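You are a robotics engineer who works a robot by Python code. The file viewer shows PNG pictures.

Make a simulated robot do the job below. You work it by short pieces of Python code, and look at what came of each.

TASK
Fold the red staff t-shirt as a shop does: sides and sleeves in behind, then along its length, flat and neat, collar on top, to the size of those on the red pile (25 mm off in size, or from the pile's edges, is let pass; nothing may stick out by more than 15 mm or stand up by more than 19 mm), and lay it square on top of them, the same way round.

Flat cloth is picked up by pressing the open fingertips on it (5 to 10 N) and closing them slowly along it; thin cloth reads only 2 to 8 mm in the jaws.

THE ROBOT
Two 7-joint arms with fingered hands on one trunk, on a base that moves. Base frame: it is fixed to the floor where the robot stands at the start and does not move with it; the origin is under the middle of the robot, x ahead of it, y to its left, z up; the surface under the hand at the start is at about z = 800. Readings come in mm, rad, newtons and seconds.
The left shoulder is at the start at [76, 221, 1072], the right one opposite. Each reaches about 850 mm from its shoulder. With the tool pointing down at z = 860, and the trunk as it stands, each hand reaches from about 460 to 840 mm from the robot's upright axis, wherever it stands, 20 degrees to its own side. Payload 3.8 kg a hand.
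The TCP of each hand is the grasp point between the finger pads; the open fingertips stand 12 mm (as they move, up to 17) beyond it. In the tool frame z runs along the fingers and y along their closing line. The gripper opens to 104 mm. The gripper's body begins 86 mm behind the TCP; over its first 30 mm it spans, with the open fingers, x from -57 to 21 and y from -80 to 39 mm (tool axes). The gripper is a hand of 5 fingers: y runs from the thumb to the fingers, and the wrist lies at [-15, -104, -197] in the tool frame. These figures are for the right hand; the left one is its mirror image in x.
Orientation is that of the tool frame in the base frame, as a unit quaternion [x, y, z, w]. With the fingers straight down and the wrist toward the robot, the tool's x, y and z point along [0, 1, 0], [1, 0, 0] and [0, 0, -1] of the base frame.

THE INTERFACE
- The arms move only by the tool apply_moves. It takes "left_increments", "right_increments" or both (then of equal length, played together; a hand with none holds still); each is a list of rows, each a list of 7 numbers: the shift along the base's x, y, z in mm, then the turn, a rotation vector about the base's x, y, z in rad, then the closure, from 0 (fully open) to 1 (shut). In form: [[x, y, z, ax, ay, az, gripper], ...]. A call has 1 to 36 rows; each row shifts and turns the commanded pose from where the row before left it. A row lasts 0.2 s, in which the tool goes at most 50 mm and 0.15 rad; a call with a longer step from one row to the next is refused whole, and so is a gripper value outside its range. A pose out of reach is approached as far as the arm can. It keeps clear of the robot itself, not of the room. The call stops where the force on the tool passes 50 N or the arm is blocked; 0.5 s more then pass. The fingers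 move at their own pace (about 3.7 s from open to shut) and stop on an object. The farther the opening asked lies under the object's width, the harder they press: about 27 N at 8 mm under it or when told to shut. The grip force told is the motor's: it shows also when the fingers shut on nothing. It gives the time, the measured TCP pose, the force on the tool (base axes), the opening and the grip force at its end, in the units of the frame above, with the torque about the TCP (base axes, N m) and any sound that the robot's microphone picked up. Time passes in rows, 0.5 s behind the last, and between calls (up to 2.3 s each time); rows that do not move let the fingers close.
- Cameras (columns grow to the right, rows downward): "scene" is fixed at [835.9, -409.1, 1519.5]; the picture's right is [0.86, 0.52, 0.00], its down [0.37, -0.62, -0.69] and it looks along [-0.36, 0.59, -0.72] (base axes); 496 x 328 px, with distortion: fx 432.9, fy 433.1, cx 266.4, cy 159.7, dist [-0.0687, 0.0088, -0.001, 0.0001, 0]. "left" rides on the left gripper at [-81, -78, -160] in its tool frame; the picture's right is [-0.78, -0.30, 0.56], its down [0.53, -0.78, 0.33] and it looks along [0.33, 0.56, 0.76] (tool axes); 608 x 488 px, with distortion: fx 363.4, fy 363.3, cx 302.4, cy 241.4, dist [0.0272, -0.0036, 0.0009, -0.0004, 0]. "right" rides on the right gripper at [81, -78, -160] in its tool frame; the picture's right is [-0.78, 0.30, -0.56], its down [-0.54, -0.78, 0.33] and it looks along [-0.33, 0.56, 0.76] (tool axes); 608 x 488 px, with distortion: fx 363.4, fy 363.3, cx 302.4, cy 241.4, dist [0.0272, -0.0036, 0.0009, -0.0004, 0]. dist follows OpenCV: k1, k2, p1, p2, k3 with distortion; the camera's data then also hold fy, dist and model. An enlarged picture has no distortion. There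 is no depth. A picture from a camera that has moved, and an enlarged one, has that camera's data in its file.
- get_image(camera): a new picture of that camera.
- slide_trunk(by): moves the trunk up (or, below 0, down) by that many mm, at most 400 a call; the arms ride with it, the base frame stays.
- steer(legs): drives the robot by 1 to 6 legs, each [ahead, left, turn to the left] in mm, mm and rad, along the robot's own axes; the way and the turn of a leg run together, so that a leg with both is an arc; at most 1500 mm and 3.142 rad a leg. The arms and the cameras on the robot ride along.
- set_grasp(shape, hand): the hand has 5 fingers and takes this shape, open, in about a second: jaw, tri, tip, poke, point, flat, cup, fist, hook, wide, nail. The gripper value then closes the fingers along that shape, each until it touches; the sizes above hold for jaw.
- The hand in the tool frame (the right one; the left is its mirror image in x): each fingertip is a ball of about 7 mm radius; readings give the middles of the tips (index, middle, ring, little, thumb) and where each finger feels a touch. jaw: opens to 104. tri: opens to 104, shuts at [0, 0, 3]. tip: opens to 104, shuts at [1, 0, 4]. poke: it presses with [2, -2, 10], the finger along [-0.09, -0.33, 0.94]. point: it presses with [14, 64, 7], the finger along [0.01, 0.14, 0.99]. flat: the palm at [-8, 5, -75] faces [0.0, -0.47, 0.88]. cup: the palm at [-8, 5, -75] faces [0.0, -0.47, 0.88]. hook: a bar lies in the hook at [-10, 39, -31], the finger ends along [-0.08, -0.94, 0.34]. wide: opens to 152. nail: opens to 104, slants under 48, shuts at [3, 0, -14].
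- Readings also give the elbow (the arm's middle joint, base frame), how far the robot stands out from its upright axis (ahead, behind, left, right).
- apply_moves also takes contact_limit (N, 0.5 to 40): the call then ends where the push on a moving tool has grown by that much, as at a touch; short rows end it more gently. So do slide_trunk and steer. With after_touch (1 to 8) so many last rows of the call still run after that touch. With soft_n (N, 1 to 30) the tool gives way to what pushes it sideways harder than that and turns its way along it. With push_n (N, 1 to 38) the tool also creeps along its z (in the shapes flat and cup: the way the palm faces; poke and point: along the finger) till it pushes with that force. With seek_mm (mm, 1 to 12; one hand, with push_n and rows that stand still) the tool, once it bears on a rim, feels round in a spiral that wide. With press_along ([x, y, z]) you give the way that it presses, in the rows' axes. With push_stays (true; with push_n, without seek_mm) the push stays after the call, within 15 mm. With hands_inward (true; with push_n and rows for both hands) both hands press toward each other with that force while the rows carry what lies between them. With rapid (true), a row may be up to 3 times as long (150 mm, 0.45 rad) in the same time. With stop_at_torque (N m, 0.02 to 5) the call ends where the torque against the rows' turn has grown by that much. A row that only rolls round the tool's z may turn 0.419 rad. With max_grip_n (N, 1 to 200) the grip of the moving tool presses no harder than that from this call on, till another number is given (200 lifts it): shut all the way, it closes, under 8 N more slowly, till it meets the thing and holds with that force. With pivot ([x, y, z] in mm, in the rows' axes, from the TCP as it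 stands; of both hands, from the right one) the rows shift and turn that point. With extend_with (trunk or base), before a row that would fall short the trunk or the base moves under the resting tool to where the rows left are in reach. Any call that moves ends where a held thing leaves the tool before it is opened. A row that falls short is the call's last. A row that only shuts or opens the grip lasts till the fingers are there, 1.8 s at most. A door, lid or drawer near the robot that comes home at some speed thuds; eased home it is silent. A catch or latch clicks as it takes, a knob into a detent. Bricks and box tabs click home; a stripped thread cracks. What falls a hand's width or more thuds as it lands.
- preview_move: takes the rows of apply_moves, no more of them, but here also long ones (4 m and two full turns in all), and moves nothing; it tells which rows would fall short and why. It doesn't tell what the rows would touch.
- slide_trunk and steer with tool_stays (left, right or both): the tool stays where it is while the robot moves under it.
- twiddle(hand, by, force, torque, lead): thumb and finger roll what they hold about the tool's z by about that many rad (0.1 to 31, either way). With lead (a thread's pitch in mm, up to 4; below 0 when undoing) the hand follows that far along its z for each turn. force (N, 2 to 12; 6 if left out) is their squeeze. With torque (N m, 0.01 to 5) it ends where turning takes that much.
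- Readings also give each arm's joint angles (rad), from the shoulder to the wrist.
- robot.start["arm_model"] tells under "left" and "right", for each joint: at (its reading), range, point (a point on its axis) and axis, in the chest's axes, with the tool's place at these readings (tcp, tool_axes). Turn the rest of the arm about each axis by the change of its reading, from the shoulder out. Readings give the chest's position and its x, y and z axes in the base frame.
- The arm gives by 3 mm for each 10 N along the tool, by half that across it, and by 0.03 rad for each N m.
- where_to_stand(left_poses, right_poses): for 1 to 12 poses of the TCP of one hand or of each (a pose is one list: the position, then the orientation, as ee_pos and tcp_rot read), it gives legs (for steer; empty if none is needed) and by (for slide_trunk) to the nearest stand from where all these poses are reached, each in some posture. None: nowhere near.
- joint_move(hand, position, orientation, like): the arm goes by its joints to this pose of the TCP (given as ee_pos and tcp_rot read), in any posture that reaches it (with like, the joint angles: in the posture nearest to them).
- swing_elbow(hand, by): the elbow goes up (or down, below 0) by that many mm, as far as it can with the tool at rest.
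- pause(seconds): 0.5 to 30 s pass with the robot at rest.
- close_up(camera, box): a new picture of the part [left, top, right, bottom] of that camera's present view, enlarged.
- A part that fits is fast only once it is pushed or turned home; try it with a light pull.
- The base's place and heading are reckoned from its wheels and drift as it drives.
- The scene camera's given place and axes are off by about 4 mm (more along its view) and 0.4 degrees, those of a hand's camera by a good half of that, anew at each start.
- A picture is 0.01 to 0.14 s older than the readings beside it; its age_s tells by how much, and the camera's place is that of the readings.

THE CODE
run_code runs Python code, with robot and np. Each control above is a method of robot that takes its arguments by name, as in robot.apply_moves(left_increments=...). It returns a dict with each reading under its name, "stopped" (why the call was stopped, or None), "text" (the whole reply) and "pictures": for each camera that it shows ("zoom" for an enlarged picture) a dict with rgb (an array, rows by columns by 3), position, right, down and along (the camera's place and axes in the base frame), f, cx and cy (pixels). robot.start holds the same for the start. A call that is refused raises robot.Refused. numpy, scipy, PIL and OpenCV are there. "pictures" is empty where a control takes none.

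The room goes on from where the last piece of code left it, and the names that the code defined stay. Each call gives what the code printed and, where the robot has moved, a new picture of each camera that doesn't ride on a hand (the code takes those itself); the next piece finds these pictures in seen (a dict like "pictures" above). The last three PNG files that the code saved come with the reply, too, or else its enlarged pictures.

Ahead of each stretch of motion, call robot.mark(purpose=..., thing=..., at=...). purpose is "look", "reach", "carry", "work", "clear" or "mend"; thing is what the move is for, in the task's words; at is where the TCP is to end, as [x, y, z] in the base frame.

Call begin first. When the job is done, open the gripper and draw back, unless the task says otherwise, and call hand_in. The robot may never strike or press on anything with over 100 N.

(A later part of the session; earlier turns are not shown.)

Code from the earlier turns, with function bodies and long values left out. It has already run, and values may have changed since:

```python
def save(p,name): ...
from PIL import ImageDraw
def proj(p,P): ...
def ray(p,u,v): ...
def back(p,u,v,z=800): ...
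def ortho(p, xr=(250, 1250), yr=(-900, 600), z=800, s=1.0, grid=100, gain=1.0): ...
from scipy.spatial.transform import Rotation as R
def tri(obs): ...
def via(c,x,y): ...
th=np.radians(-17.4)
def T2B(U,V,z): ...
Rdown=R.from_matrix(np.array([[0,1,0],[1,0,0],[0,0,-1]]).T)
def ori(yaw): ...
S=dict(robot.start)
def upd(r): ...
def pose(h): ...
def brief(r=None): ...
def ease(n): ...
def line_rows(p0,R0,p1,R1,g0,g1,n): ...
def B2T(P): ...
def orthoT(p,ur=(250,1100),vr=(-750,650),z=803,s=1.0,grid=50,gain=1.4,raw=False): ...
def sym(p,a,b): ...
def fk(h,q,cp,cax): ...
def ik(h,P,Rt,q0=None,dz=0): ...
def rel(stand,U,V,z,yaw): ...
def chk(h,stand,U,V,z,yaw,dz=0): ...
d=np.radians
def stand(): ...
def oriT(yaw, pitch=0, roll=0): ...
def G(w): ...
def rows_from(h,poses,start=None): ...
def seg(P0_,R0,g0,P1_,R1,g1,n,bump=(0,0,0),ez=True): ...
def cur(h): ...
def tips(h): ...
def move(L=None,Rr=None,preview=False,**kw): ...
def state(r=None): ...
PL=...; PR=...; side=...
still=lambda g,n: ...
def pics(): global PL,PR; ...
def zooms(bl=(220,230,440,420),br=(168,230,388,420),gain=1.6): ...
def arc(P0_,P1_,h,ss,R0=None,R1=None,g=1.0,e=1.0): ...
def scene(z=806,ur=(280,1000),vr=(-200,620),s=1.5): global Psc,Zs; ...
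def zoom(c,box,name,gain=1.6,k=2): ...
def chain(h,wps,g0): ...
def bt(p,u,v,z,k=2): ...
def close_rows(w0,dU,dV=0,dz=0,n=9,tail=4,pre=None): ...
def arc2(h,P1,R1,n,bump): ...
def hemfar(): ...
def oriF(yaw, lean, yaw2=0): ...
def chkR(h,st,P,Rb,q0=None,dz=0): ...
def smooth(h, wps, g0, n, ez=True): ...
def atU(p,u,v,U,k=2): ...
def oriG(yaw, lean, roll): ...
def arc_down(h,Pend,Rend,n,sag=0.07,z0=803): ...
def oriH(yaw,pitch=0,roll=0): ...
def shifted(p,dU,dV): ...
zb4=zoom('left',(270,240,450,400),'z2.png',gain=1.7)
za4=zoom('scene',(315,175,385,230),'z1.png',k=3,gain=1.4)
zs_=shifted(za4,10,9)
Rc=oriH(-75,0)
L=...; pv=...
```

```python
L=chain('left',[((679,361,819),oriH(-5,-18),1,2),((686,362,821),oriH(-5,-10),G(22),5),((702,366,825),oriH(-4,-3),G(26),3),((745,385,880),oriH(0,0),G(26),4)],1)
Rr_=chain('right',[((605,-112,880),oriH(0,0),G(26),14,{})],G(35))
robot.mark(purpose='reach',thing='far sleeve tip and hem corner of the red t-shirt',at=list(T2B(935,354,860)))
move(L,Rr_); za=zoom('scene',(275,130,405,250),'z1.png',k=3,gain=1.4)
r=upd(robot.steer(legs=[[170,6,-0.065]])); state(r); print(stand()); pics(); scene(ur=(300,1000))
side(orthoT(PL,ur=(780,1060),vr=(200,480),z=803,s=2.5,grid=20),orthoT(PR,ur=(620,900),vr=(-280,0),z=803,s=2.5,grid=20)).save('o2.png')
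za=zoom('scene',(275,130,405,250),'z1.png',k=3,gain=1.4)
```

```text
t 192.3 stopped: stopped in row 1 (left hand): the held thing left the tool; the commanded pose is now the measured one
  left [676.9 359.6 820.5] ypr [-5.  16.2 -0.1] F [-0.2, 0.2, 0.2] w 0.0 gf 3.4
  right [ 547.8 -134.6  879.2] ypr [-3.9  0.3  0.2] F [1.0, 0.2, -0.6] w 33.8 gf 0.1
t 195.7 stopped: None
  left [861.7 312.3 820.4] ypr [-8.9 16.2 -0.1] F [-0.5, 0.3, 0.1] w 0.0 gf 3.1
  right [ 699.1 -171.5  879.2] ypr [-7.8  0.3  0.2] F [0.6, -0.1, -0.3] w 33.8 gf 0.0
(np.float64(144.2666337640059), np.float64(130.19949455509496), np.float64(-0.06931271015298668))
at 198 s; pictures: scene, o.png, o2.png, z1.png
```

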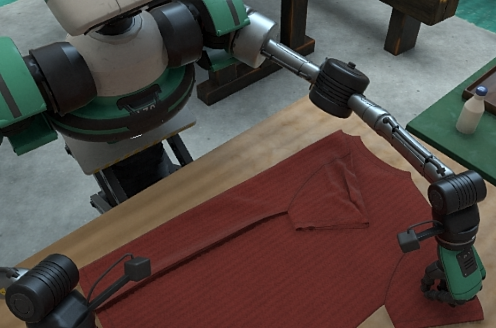

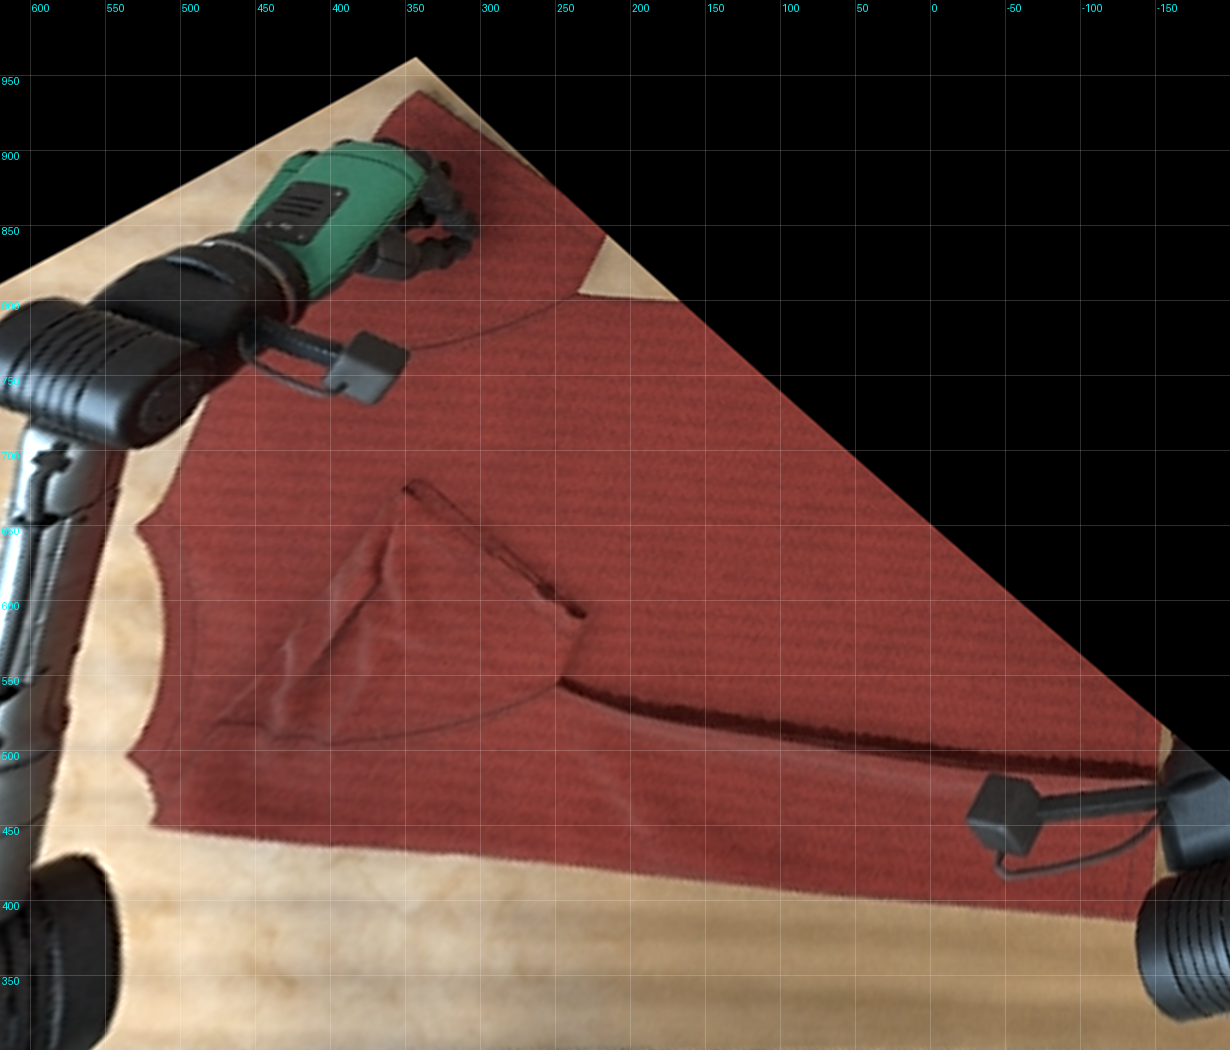

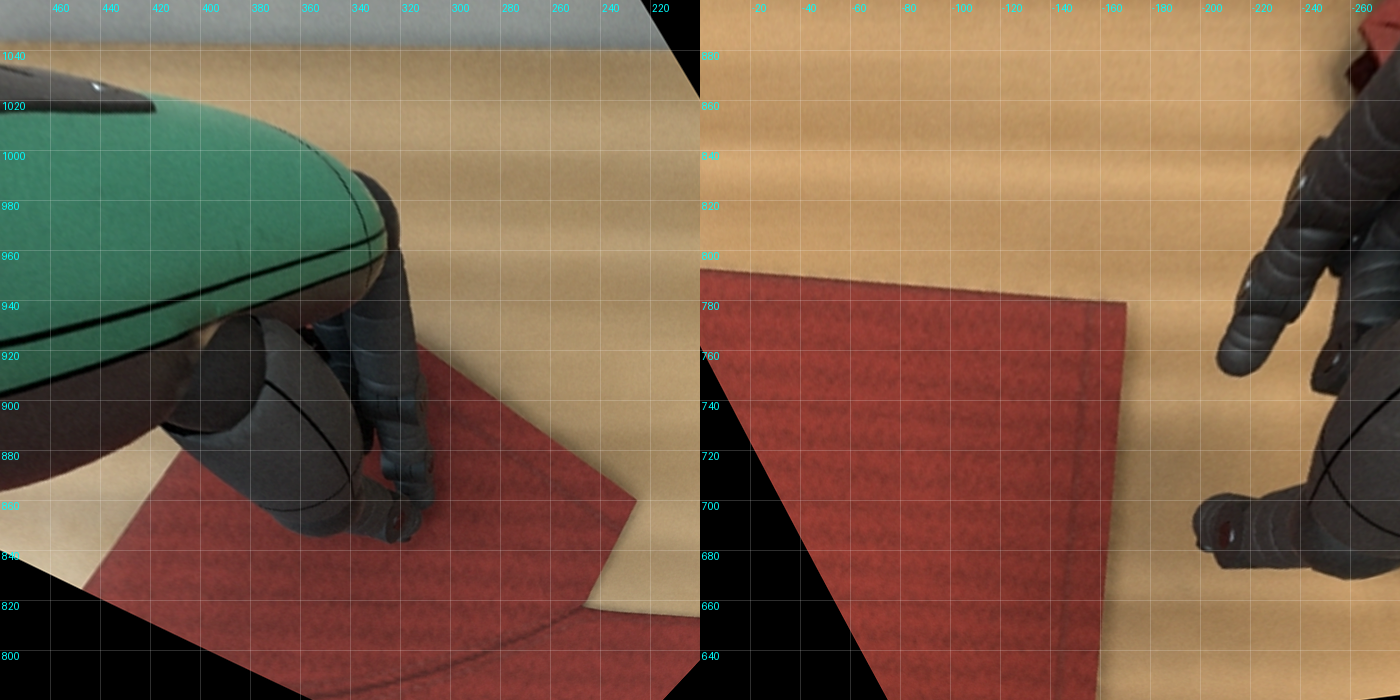

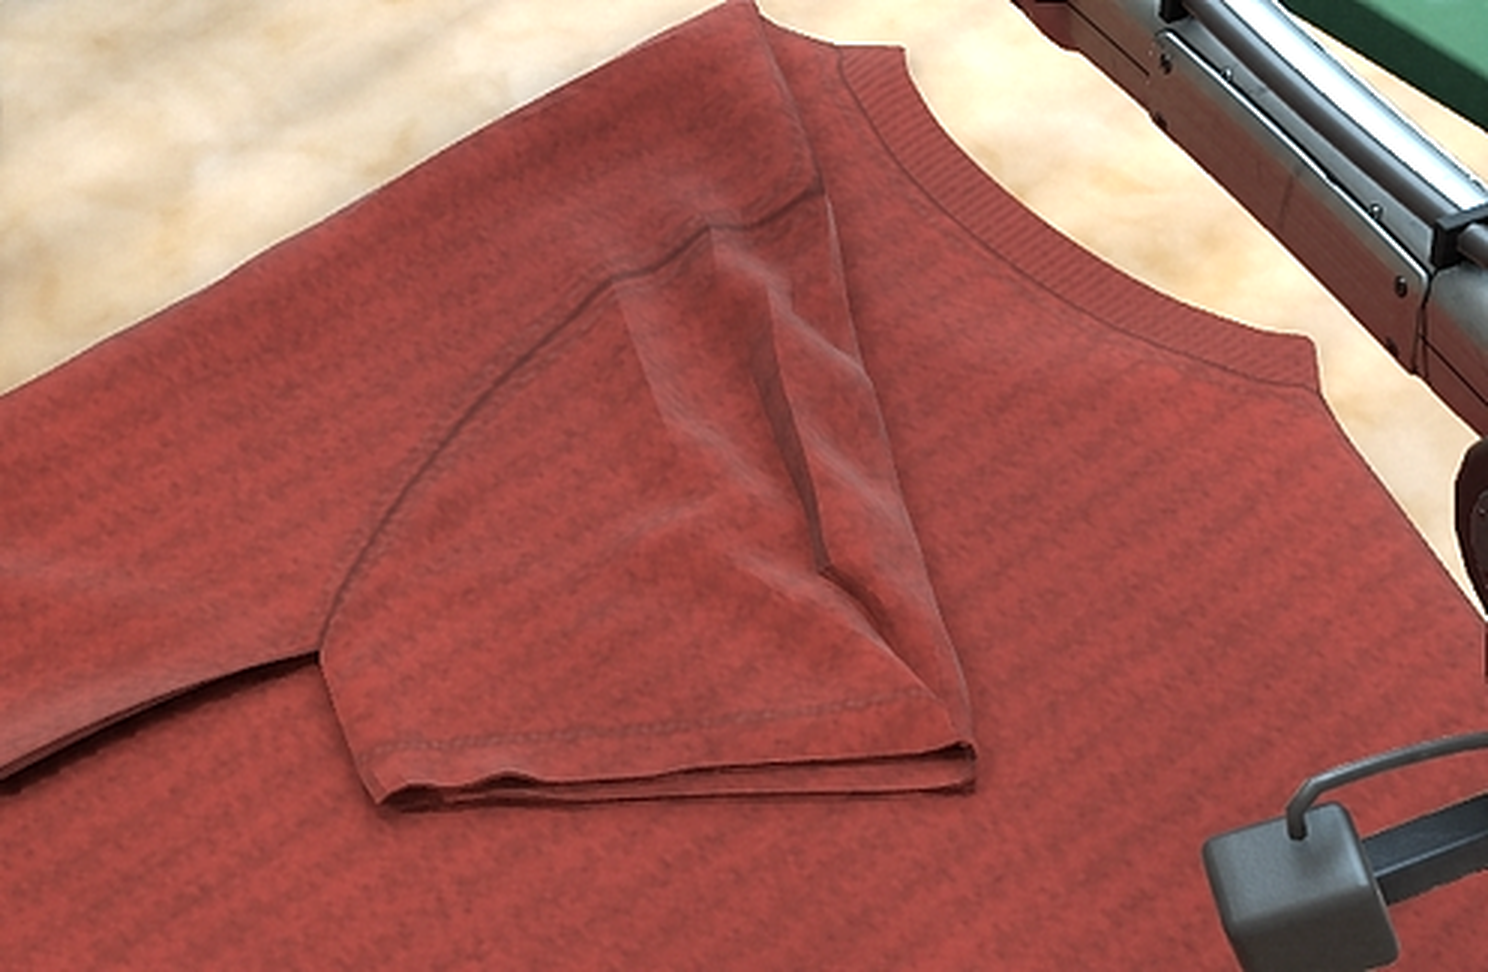

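```python
Rf=oriH(-4,0)
L=smooth('left',[((880,322,845),oriH(-7,-10),G(12)),((940,353,848),Rf,G(26))],1,9)
Rr_=smooth('right',[((770,-153,848),Rf,G(24))],G(34),9)
pv=move(L,Rr_,preview=True); print(pv)
if pv.startswith('every'):
    move(L,Rr_); pics(); print(S['left_fingertips'][::4],S['right_fingertips'][::4])
    a,b=zooms(bl=(260,230,440,400),br=(168,230,348,400)); ZA,ZB=a,b
    side(orthoT(a,ur=(890,990),vr=(300,400),z=803,s=6,grid=10),orthoT(b,ur=(720,820),vr=(-200,-100),z=802,s=6,grid=10)).save('o2.png')
```

```text
every row is in reach
t 202.5 stopped: None
  left [939.8 353.4 847.8] ypr [-4.1  0.2  0.3] F [-0.2, -0.5, 0.4] w 26.5 gf 0.0
  right [ 769.4 -153.2  847.7] ypr [-4.2  0.2 -0. ] F [1.1, -0.4, -0.2] w 24.5 gf 0.2
[[-0.4, 21.5, 3.6], [-0.1, -20.9, 3.0]] [[-0.4, 19.2, 3.8], [0.2, -19.7, 3.7]]
at 202 s; pictures: scene, h.png, z.png, o2.png
```

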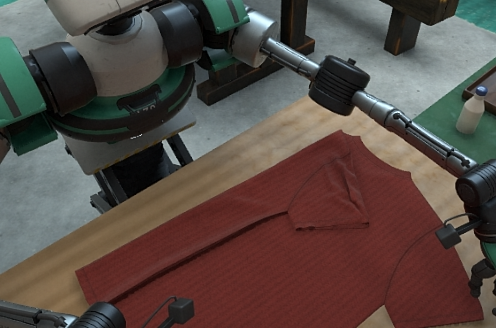

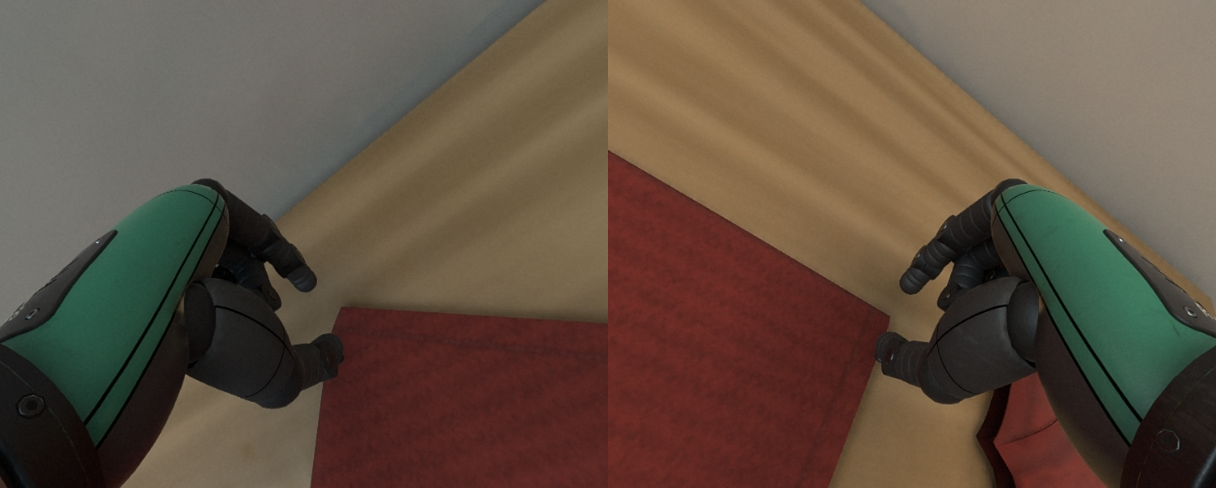

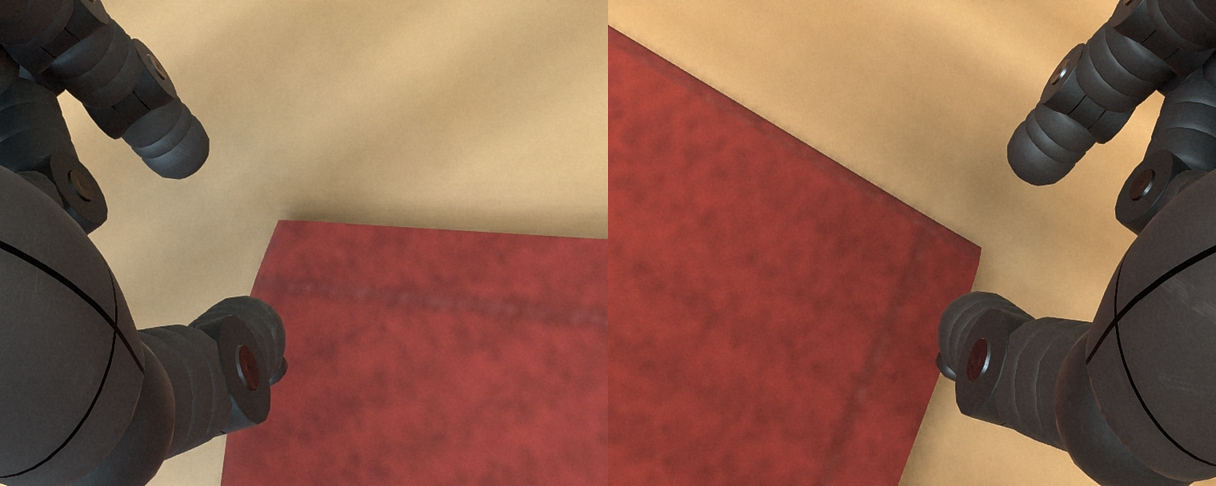

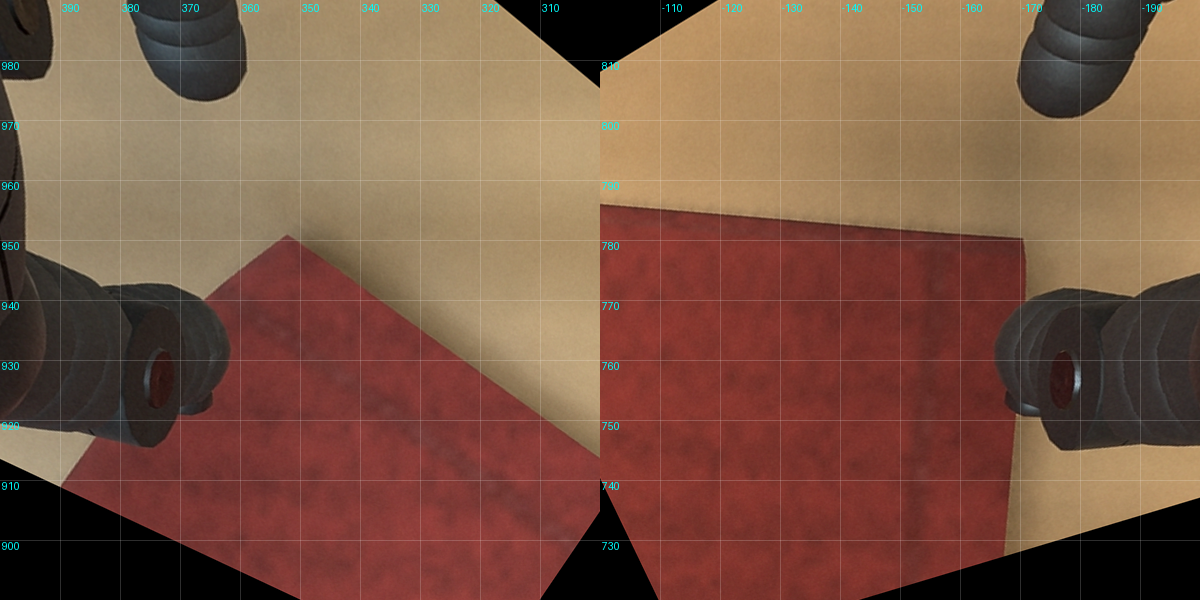

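```python
def fixcam(p,h):
    # small turn of the camera, found from where it sees its own index tip
    q=dict(p); Rt=pose_at[h] if False else None
    M=np.array([p['right'],p['down'],p['along']]).T; M2=M@CORR[h].as_matrix()
    q['right'],q['down'],q['along']=M2[:,0],M2[:,1],M2[:,2]; return q
CORR={}
for h,p,uv in(('left',ZA,(180,151)),('right',ZB,(1037-608,157))):
    M=np.array([p['right'],p['down'],p['along']]).T
    o,dd=ray(p,*uv); t=T2B(*tips(h)[0])-o; t/=np.linalg.norm(t)
    ax=np.cross(M.T@dd,M.T@t); CORR[h]=R.from_rotvec(ax); print(h,np.degrees(ax).round(2))
tl=bt(fixcam(ZA,'left'),279,220,804,1); tr=bt(fixcam(ZB,'right'),981-608,247,802,1); print(tl,tr)
n_=np.array([np.cos(d(4)),-np.sin(d(4)),0]); a_=np.array([np.sin(d(4)),np.cos(d(4)),0])
Pl=tl+n_*(-11.0)+a_*1; Pr=tr+n_*(-9.5)+a_*16; Pl[2]=820; Pr[2]=818; print(Pl,Pr)
move(chain('left',[(Pl,Rf,G(26),4,{})],G(26)),chain('right',[(Pr,Rf,G(24),4,{})],G(24)))
if S['stopped'] is None:
    r=upd(robot.apply_moves(left_increments=still(G(26),10),right_increments=still(G(24),10),push_n=5)); state(r)
    zooms(bl=(260,230,440,400),br=(168,230,348,400))
```

```text
left [ 0.91 -1.08  0.11]
right [ 0.89  0.05 -0.  ]
[956.6 354.3 804. ] [ 784.2 -169.5  802. ]
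[945.69655192 356.06488526 820.        ] [ 775.8392451 -152.8762887  818.       ]
t 203.8 stopped: None
  left [945.4 355.2 820.1] ypr [-4.1 -0.  -0.2] F [-0.2, -0.1, 0.4] w 26.5 gf 0.1
  right [ 776.2 -153.1  817.9] ypr [-3.8  0.1 -0.1] F [1.3, -0.1, -0.1] w 24.5 gf 0.1
t 206.3 stopped: None
  left [944.9 355.7 808.5] ypr [-4.1 -0.  -0.2] F [-0.4, 0.1, 5.9] w 25.9 gf 0.0
  right [ 775.3 -152.9  808.6] ypr [-3.7  0.   0. ] F [0.2, -0.3, 6.4] w 24.1 gf 0.1
at 206 s; pictures: scene, z.png
```

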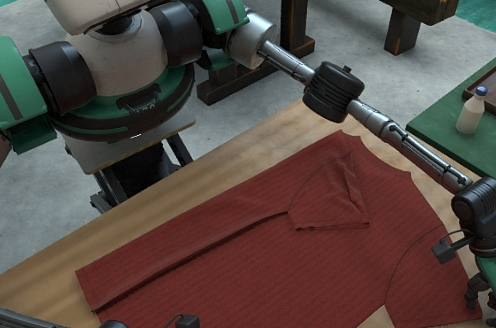

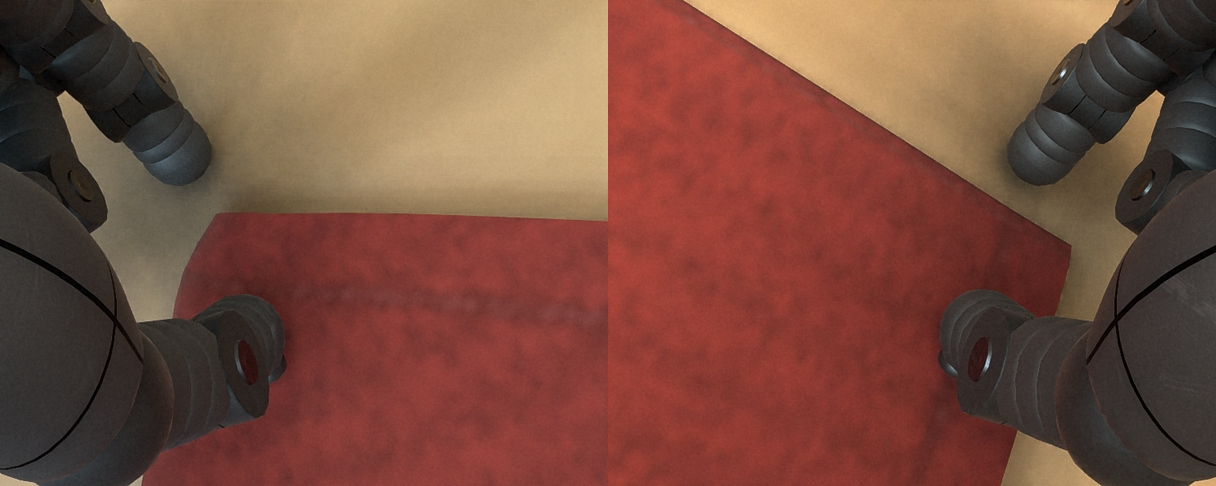

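```python
robot.mark(purpose='work',thing='pinch up the far sleeve tip and hem corner',at=list(T2B(932,356,809)))
r=upd(robot.apply_moves(left_increments=close_rows(26,-13,0.9,n=7,tail=6),right_increments=close_rows(24,-12,0.8,n=7,tail=6),push_n=4,max_grip_n=9)); state(r)
print(S['left_fingertips'][::4],S['right_fingertips'][::4])
zooms(bl=(260,240,400,370),br=(208,240,348,370),gain=1.9)
```

```text
t 209.3 stopped: None
  left [932.5 356.1 806.9] ypr [-4.1 -0.2 -0.1] F [-0.2, -0.7, 2.9] w 6.1 gf 9.2
  right [ 763.8 -151.7  807.7] ypr [-3.7 -0.2  0.3] F [0.3, 1.2, 4.9] w 6.1 gf 9.1
[[-1.5, 4.4, 2.6], [0.2, -6.4, -0.1]] [[0.5, 5.5, 3.3], [-1.0, -5.7, 1.6]]
at 209 s; pictures: scene, z.png
```

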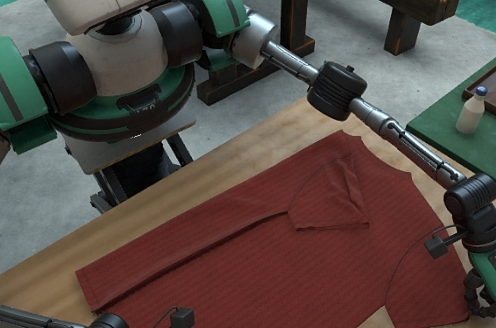

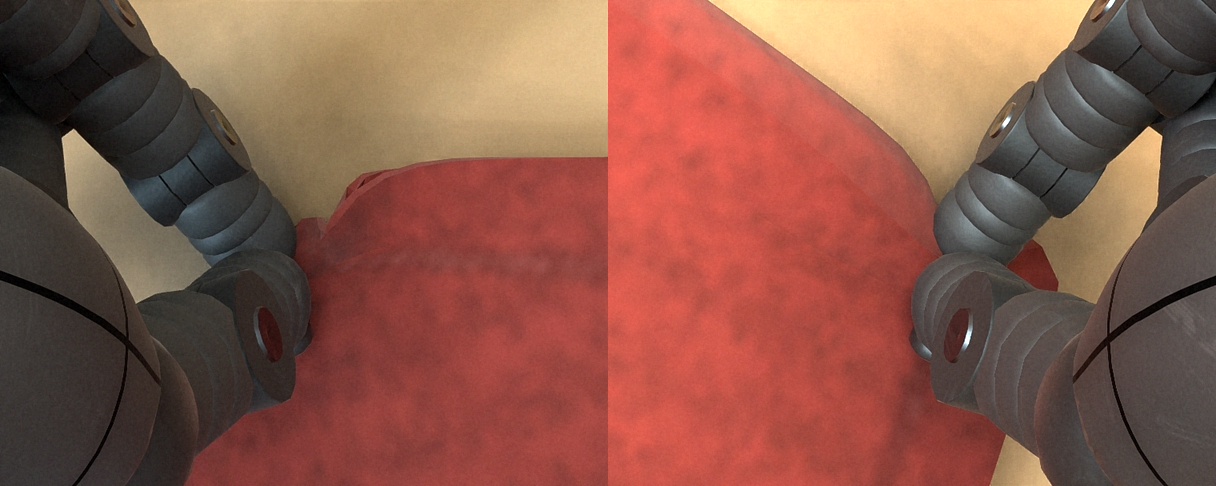

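```python
pl,_=cur('left'); pr,_=cur('right')
move(chain('left',[(pl+np.array([-3,0,22]),Rf,1,4,{})],1),chain('right',[(pr+np.array([-3,0,20]),Rf,1,4,{})],1),max_grip_n=8)
print(S['left_fingertips'][::4],S['right_fingertips'][::4])
ZA,ZB=zooms(bl=(260,240,420,390),br=(188,240,348,390),gain=1.9)
```

```text
t 210.5 stopped: stopped in row 4 (right hand): the held thing left the tool; the commanded pose is now the measured one
  left [930.1 357.5 826.1] ypr [-4.1 -0.1 -0.1] F [-0.2, -0.2, 0.1] w 0.0 gf 1.0
  right [ 761.3 -151.8  823.7] ypr [-4.2  0.   0.2] F [0.8, -0.2, -0.5] w 0.0 gf 4.9
[[-0.8, 5.7, 3.2], [1.0, -6.7, 2.3]] [[1.2, 6.4, 4.4], [-0.8, -5.9, 3.8]]
at 211 s; pictures: scene, z.png
```

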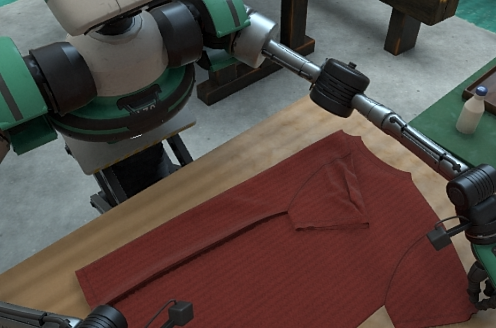

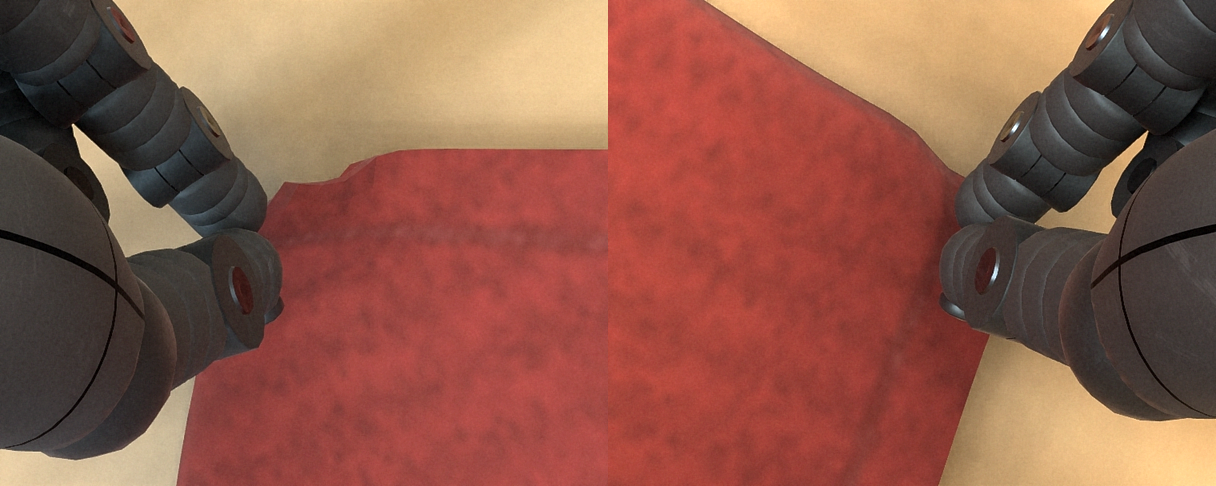

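```python
print(bt(fixcam(ZA,'left'),285,182,803,1),bt(fixcam(ZA,'left'),197,372,803,1),bt(fixcam(ZA,'left'),177,484,803,1))
print(bt(fixcam(ZB,'right'),915-608,132,803,1),bt(fixcam(ZB,'right'),960-608,178,803,1),bt(fixcam(ZB,'right'),987-608,340,802,1))
def oriY(yaw,roll=0,pitch=0):   # roll about the closing line (>0: wrist leans toward tool x), then pitch
    return R.from_euler('z',th+d(yaw))*R.from_euler('y',-d(pitch))*R.from_euler('x',-d(roll))*Rdown
Rs=oriY(-36,-14)
L=chain('left',[((924,368,830),Rs,G(30),8,{})],1); Rr_=chain('right',[((757,-152,826),Rf,G(30),8,{})],1)
pv=move(L,Rr_,preview=True); print(pv)
if pv.startswith('every'):
    robot.mark(purpose='mend',thing='pinch the far sleeve tip and hem corner with a longer bite',at=list(T2B(924,368,809)))
    move(L,Rr_)
    ZA,ZB=zooms(bl=(250,220,430,400),br=(168,220,348,400),gain=1.9)
    side(orthoT(fixcam(ZA,'left'),ur=(880,980),vr=(320,420),z=801,s=6,grid=10),orthoT(fixcam(ZB,'right'),ur=(710,810),vr=(-200,-100),z=801,s=6,grid=10)).save('o2.png')
    print(tips('left')[::4].round(1),tips('right')[::4].round(1))
```

```text
[944.9 351.5 803. ] [924.1 382.5 803. ] [909.  394.1 803. ]
[ 781.9 -141.   803. ] [ 778.  -152.3  803. ] [ 753.1 -166.9  802. ]
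every row is in reach
t 212.7 stopped: None
  left [923.8 367.9 830.1] ypr [-35.9  -0.1  13.9] F [0.1, -0.4, 0.4] w 29.9 gf 0.1
  right [ 757.2 -152.1  826.6] ypr [-4.2  0.   0.2] F [1.1, 0.0, -0.5] w 28.3 gf 0.1
[[942.2 355.9 826.1]
 [905.5 381.9 827.8]] [[ 779.1 -154.1  822.6]
 [ 735.4 -150.8  823.9]]
at 213 s; pictures: scene, z.png, o2.png
```

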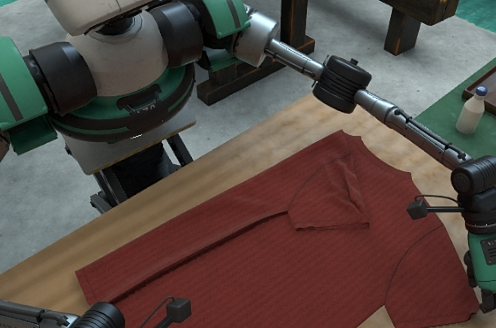

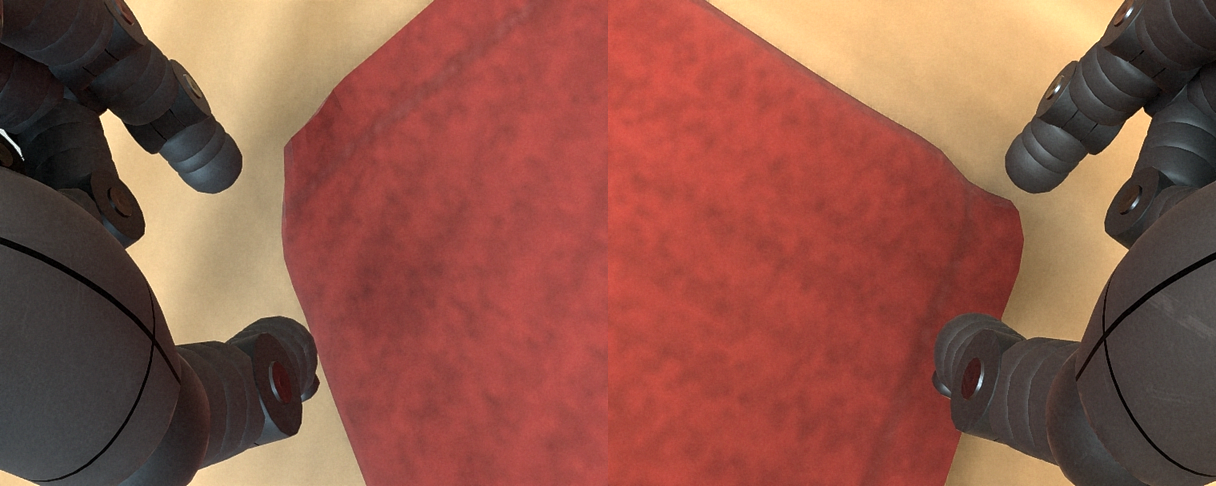

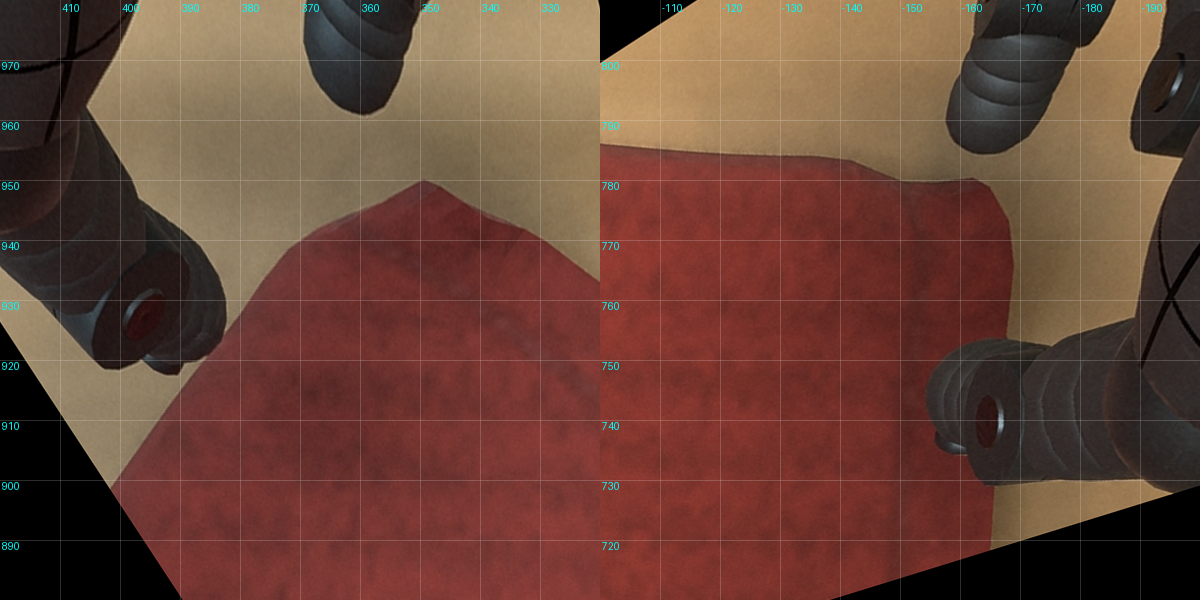

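```python
import inspect
pics()
print(cur('left')[0], cur('right')[0], stand())
```

```text
[923.76103446 367.87612209 830.1       ] [ 757.23968484 -152.11518564  826.6       ] (np.float64(144.04588161907702), np.float64(130.23511042949536), np.float64(-0.06931271015298668))
at 213 s; pictures: h.png
```

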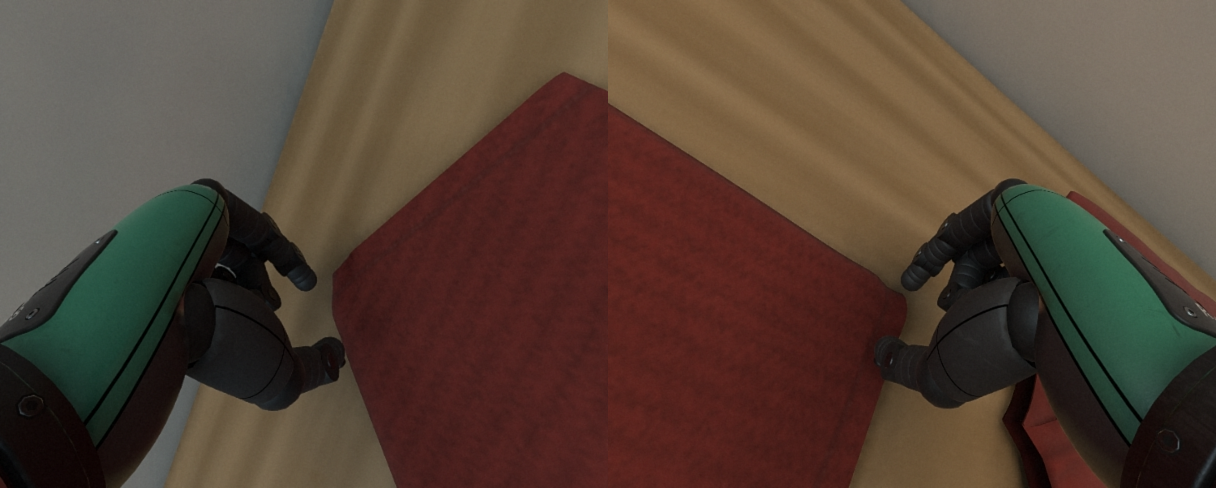

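```python
def ov(p,h,ur,vr,z=804,s=5,gain=1.8,grid=20):
    I=orthoT(fixcam(p,h),ur=ur,vr=vr,z=z,s=s,grid=grid,gain=gain); dr=ImageDraw.Draw(I)
    for t,c in zip(tips(h)[[0,4]],['lime','yellow']):
        x=(vr[1]-t[1])*s; y=(ur[1]-t[0])*s; dr.ellipse([x-7*s,y-7*s,x+7*s,y+7*s],outline=c)
    return I
a=ov(PL,'left',(860,980),(310,430)); b=ov(PR,'right',(700,820),(-210,-90))
side(np.array(a),np.array(b)).save('z.png')
print(tips('left')[[0,4]],tips('right')[[0,4]])
scene()
```

```text
[[942.24630911 355.87950039 826.09679017]
 [905.50372938 381.87101485 827.83863142]] [[ 779.05017945 -154.10780278  822.58729494]
 [ 735.37571222 -150.80185645  823.91078683]]
at 213 s; pictures: z.png, s.png, o.png
```

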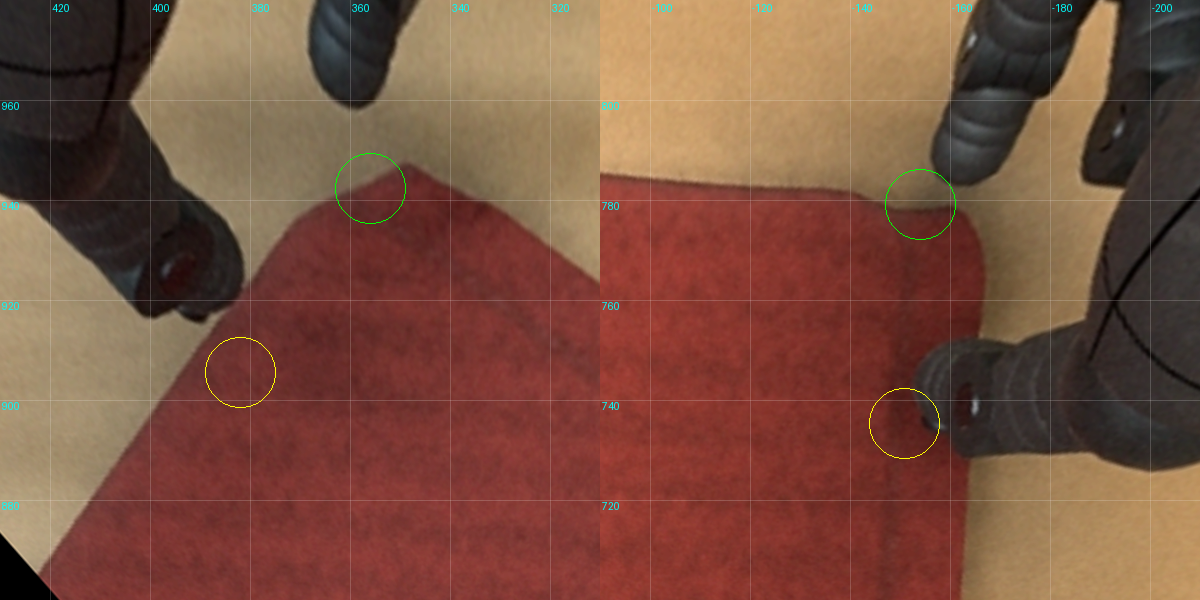

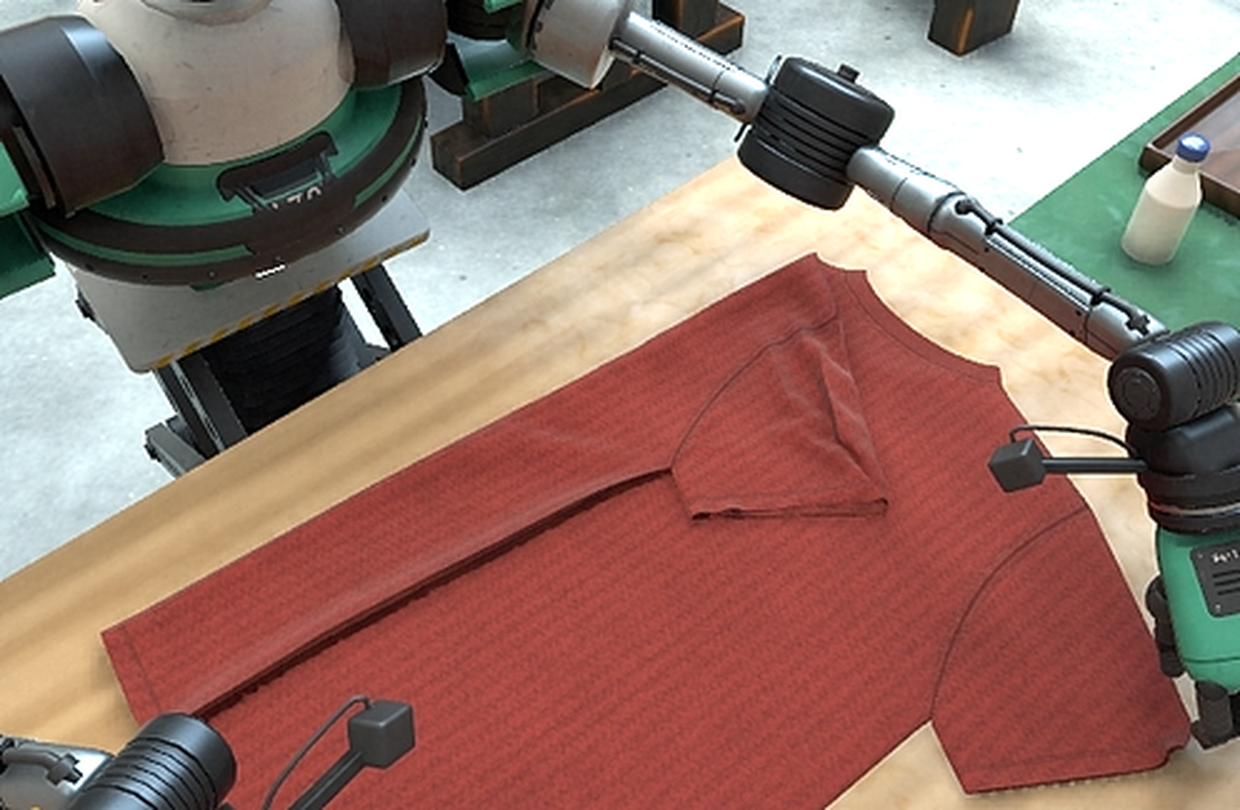

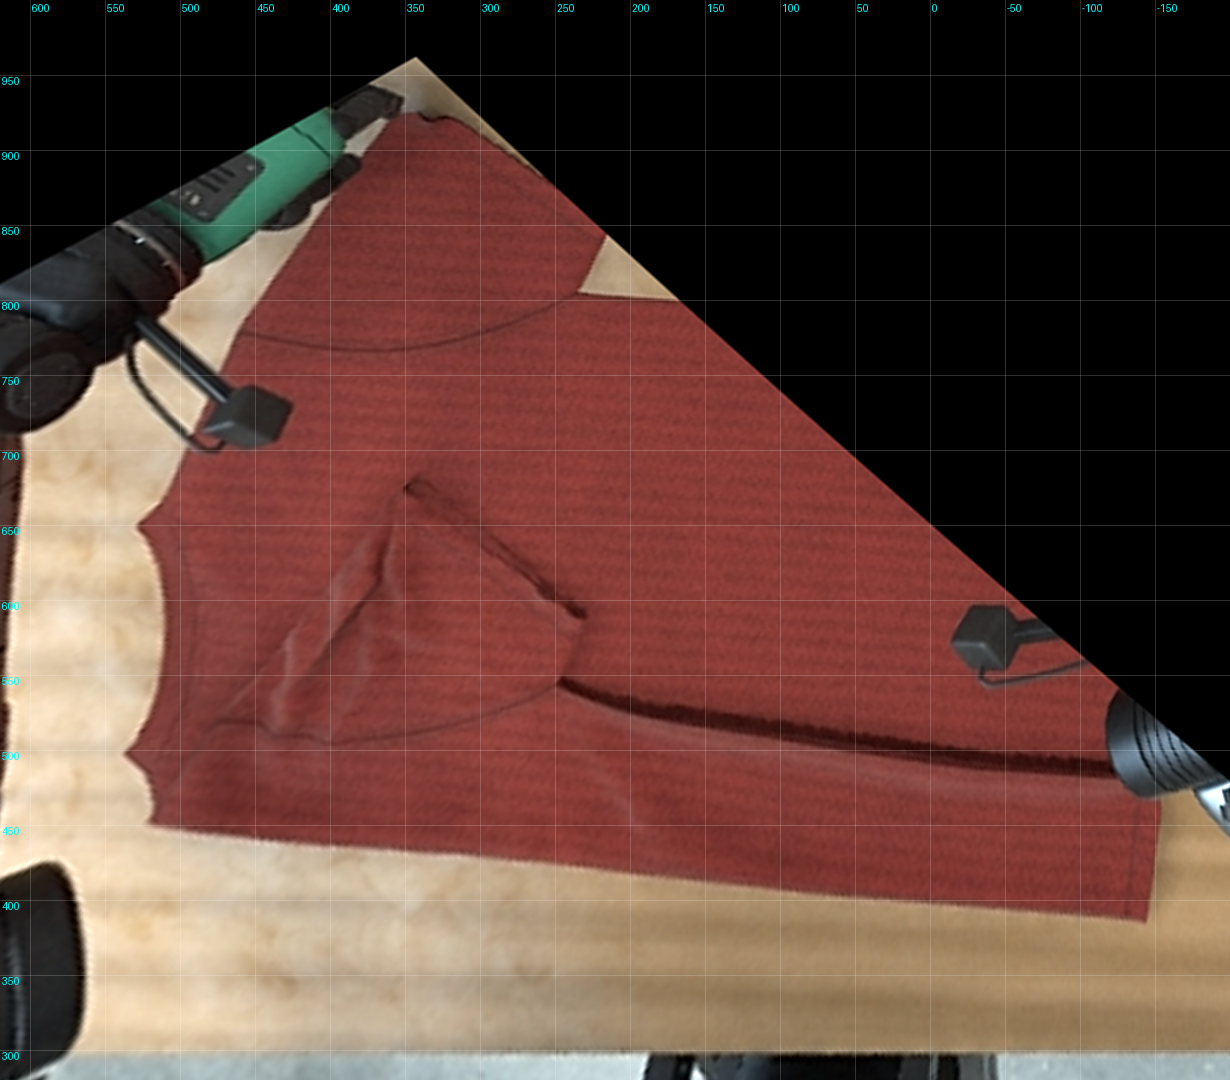

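```python
Rs=oriY(-39,-14)
robot.mark(purpose='reach',thing='red staff t-shirt, far sleeve tip and far hem corner',at=[float(x) for x in T2B(916,372,811)])
L=chain('left',[((916,372,817),Rs,G(38),4,dict(ez=True))],G(30))
Rr_=chain('right',[((746,-152.5,816),Rf,G(38),4,dict(ez=True))],G(30))
print(move(L,Rr_,preview=True))
r=move(L,Rr_)
if not S['stopped']:
    r=upd(robot.apply_moves(left_increments=still(G(38),8),right_increments=still(G(38),8),push_n=5)); state(r)
print(tips('left')[[0,4]],tips('right')[[0,4]])
pics(); a=ov(PL,'left',(860,980),(310,430)); b=ov(PR,'right',(700,820),(-210,-90))
side(np.array(a),np.array(b)).save('z.png')
```

```text
every row is in reach
t 214.0 stopped: None
  left [916.2 372.1 816.7] ypr [-39.1  -0.1  14. ] F [0.3, -0.2, 0.6] w 37.3 gf 0.2
  right [ 745.7 -152.3  816. ] ypr [-3.7 -0.1  0.1] F [0.5, -0.1, -0.1] w 37.6 gf 0.0
t 216.1 stopped: None
  left [917.2 374.2 808. ] ypr [-39.1  -0.1  14. ] F [0.1, -0.3, 4.0] w 39.1 gf 0.0
  right [ 745.4 -152.   809.1] ypr [-3.7 -0.2  0.1] F [1.4, -0.2, 5.6] w 35.5 gf 0.0
[[937.20667395 358.55995645 803.95993609]
 [896.51607979 391.26267584 805.00286036]] [[ 771.1877711  -155.52870859  805.69758358]
 [ 719.09397139 -150.6609288   805.39633282]]
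at 216 s; pictures: scene, h.png, z.png
```

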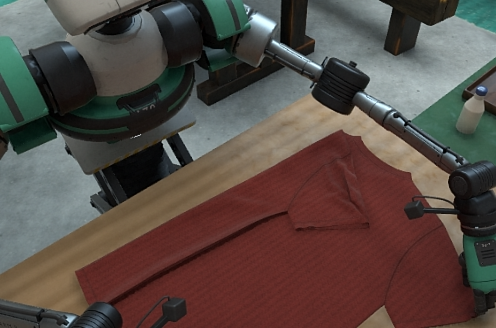

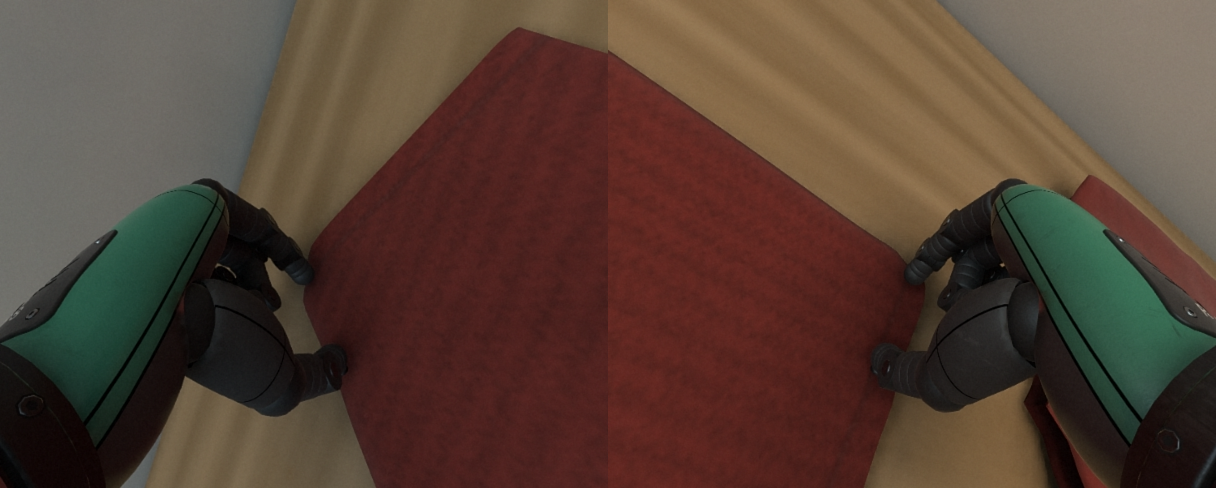

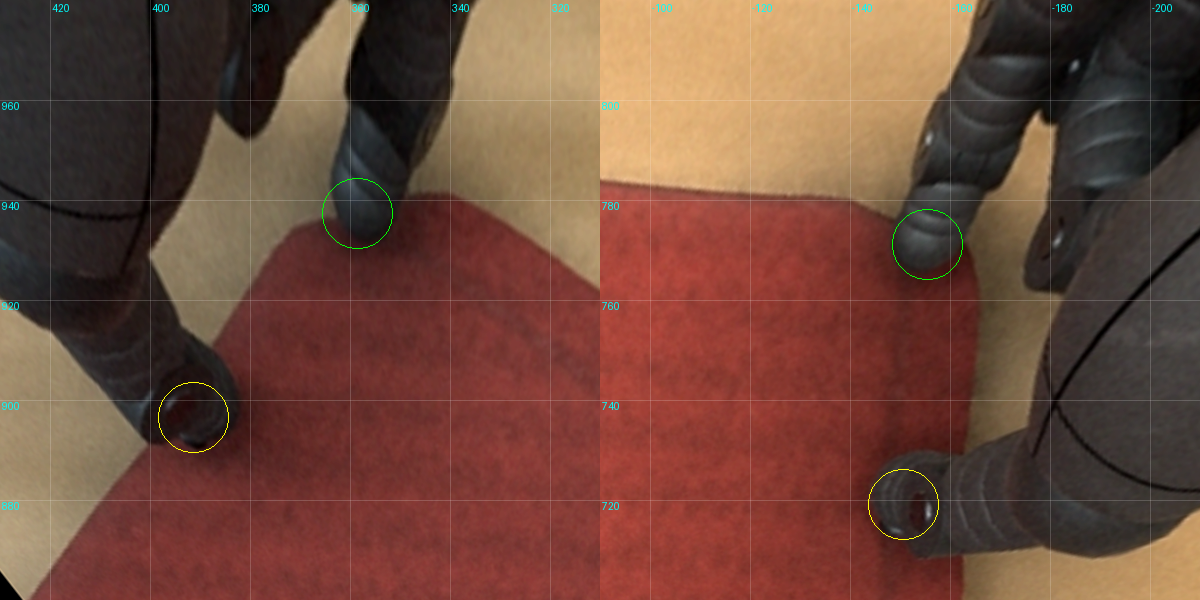

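```python
a,b=zooms(bl=(250,220,400,400),br=(230,220,380,400),gain=2.0)
print(S['text'][-1500:] if 'text' in S else '')
scene()
```

```text
time: 216.1
left_ee_pos: [987.1, 82.8, 808.0]
left_tcp_rot: [0.95, 0.286, 0.117, -0.034]
left_force: [0.1, -0.3, 4.0]
left_mean force: [0.09, -0.12, 2.06]
left_wrist_torque: [0.05, 0.02, -0.01]
left_grip_width: 39.1
left_finger_force: 0.0
left_shape: tip
left_fingertips: [[-0.5, 25.4, 4.1], [9.0, -2.5, -47.0], [24.5, -7.4, -56.3], [37.0, -8.1, -61.3], [-0.5, -26.8, 2.9]]
left_joint angles: [1.379, 0.543, -0.841, 0.859, 1.091, -1.004, -0.578]
left_elbow: [604.9, 293.1, 982.9]
right_ee_pos: [665.8, -367.9, 809.1]
right_tcp_rot: [0.825, 0.566, 0.002, 0.001]
right_force: [1.4, -0.2, 5.6]
right_mean force: [1.17, -0.29, 2.75]
right_wrist_torque: [0.06, 0.24, 0.01]
right_grip_width: 35.5
right_finger_force: 0.0
right_shape: tip
right_fingertips: [[-1.9, 26.0, 3.5], [-8.2, -2.6, -46.5], [-24.6, -6.6, -55.0], [-36.8, -9.0, -62.2], [-0.4, -26.3, 3.6]]
right_joint angles: [1.274, 0.963, -1.096, 1.745, 0.852, -1.157, 0.773]
right_elbow: [243.1, -422.9, 989.0]
left joints allow a turn about the tool's z of: [0.349, -1.92]
right joints allow a turn about the tool's z of: [2.443, -2.094]
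trunk travel left (down, up): [-159.0, 298.0]
robot x, y, heading: [176.4, 81.2, -0.373]
stands out: [800.0, 370.0, 420.0, 520.0]
chest position: [210.5, 67.9, 1081.4]
chest axes: [[0.9069, -0.3539, -0.2287], [0.3635, 0.9316, -0.0001], [0.2131, -0.0831, 0.9735]]
at 216 s; pictures: z.png, s.png, o.png
```

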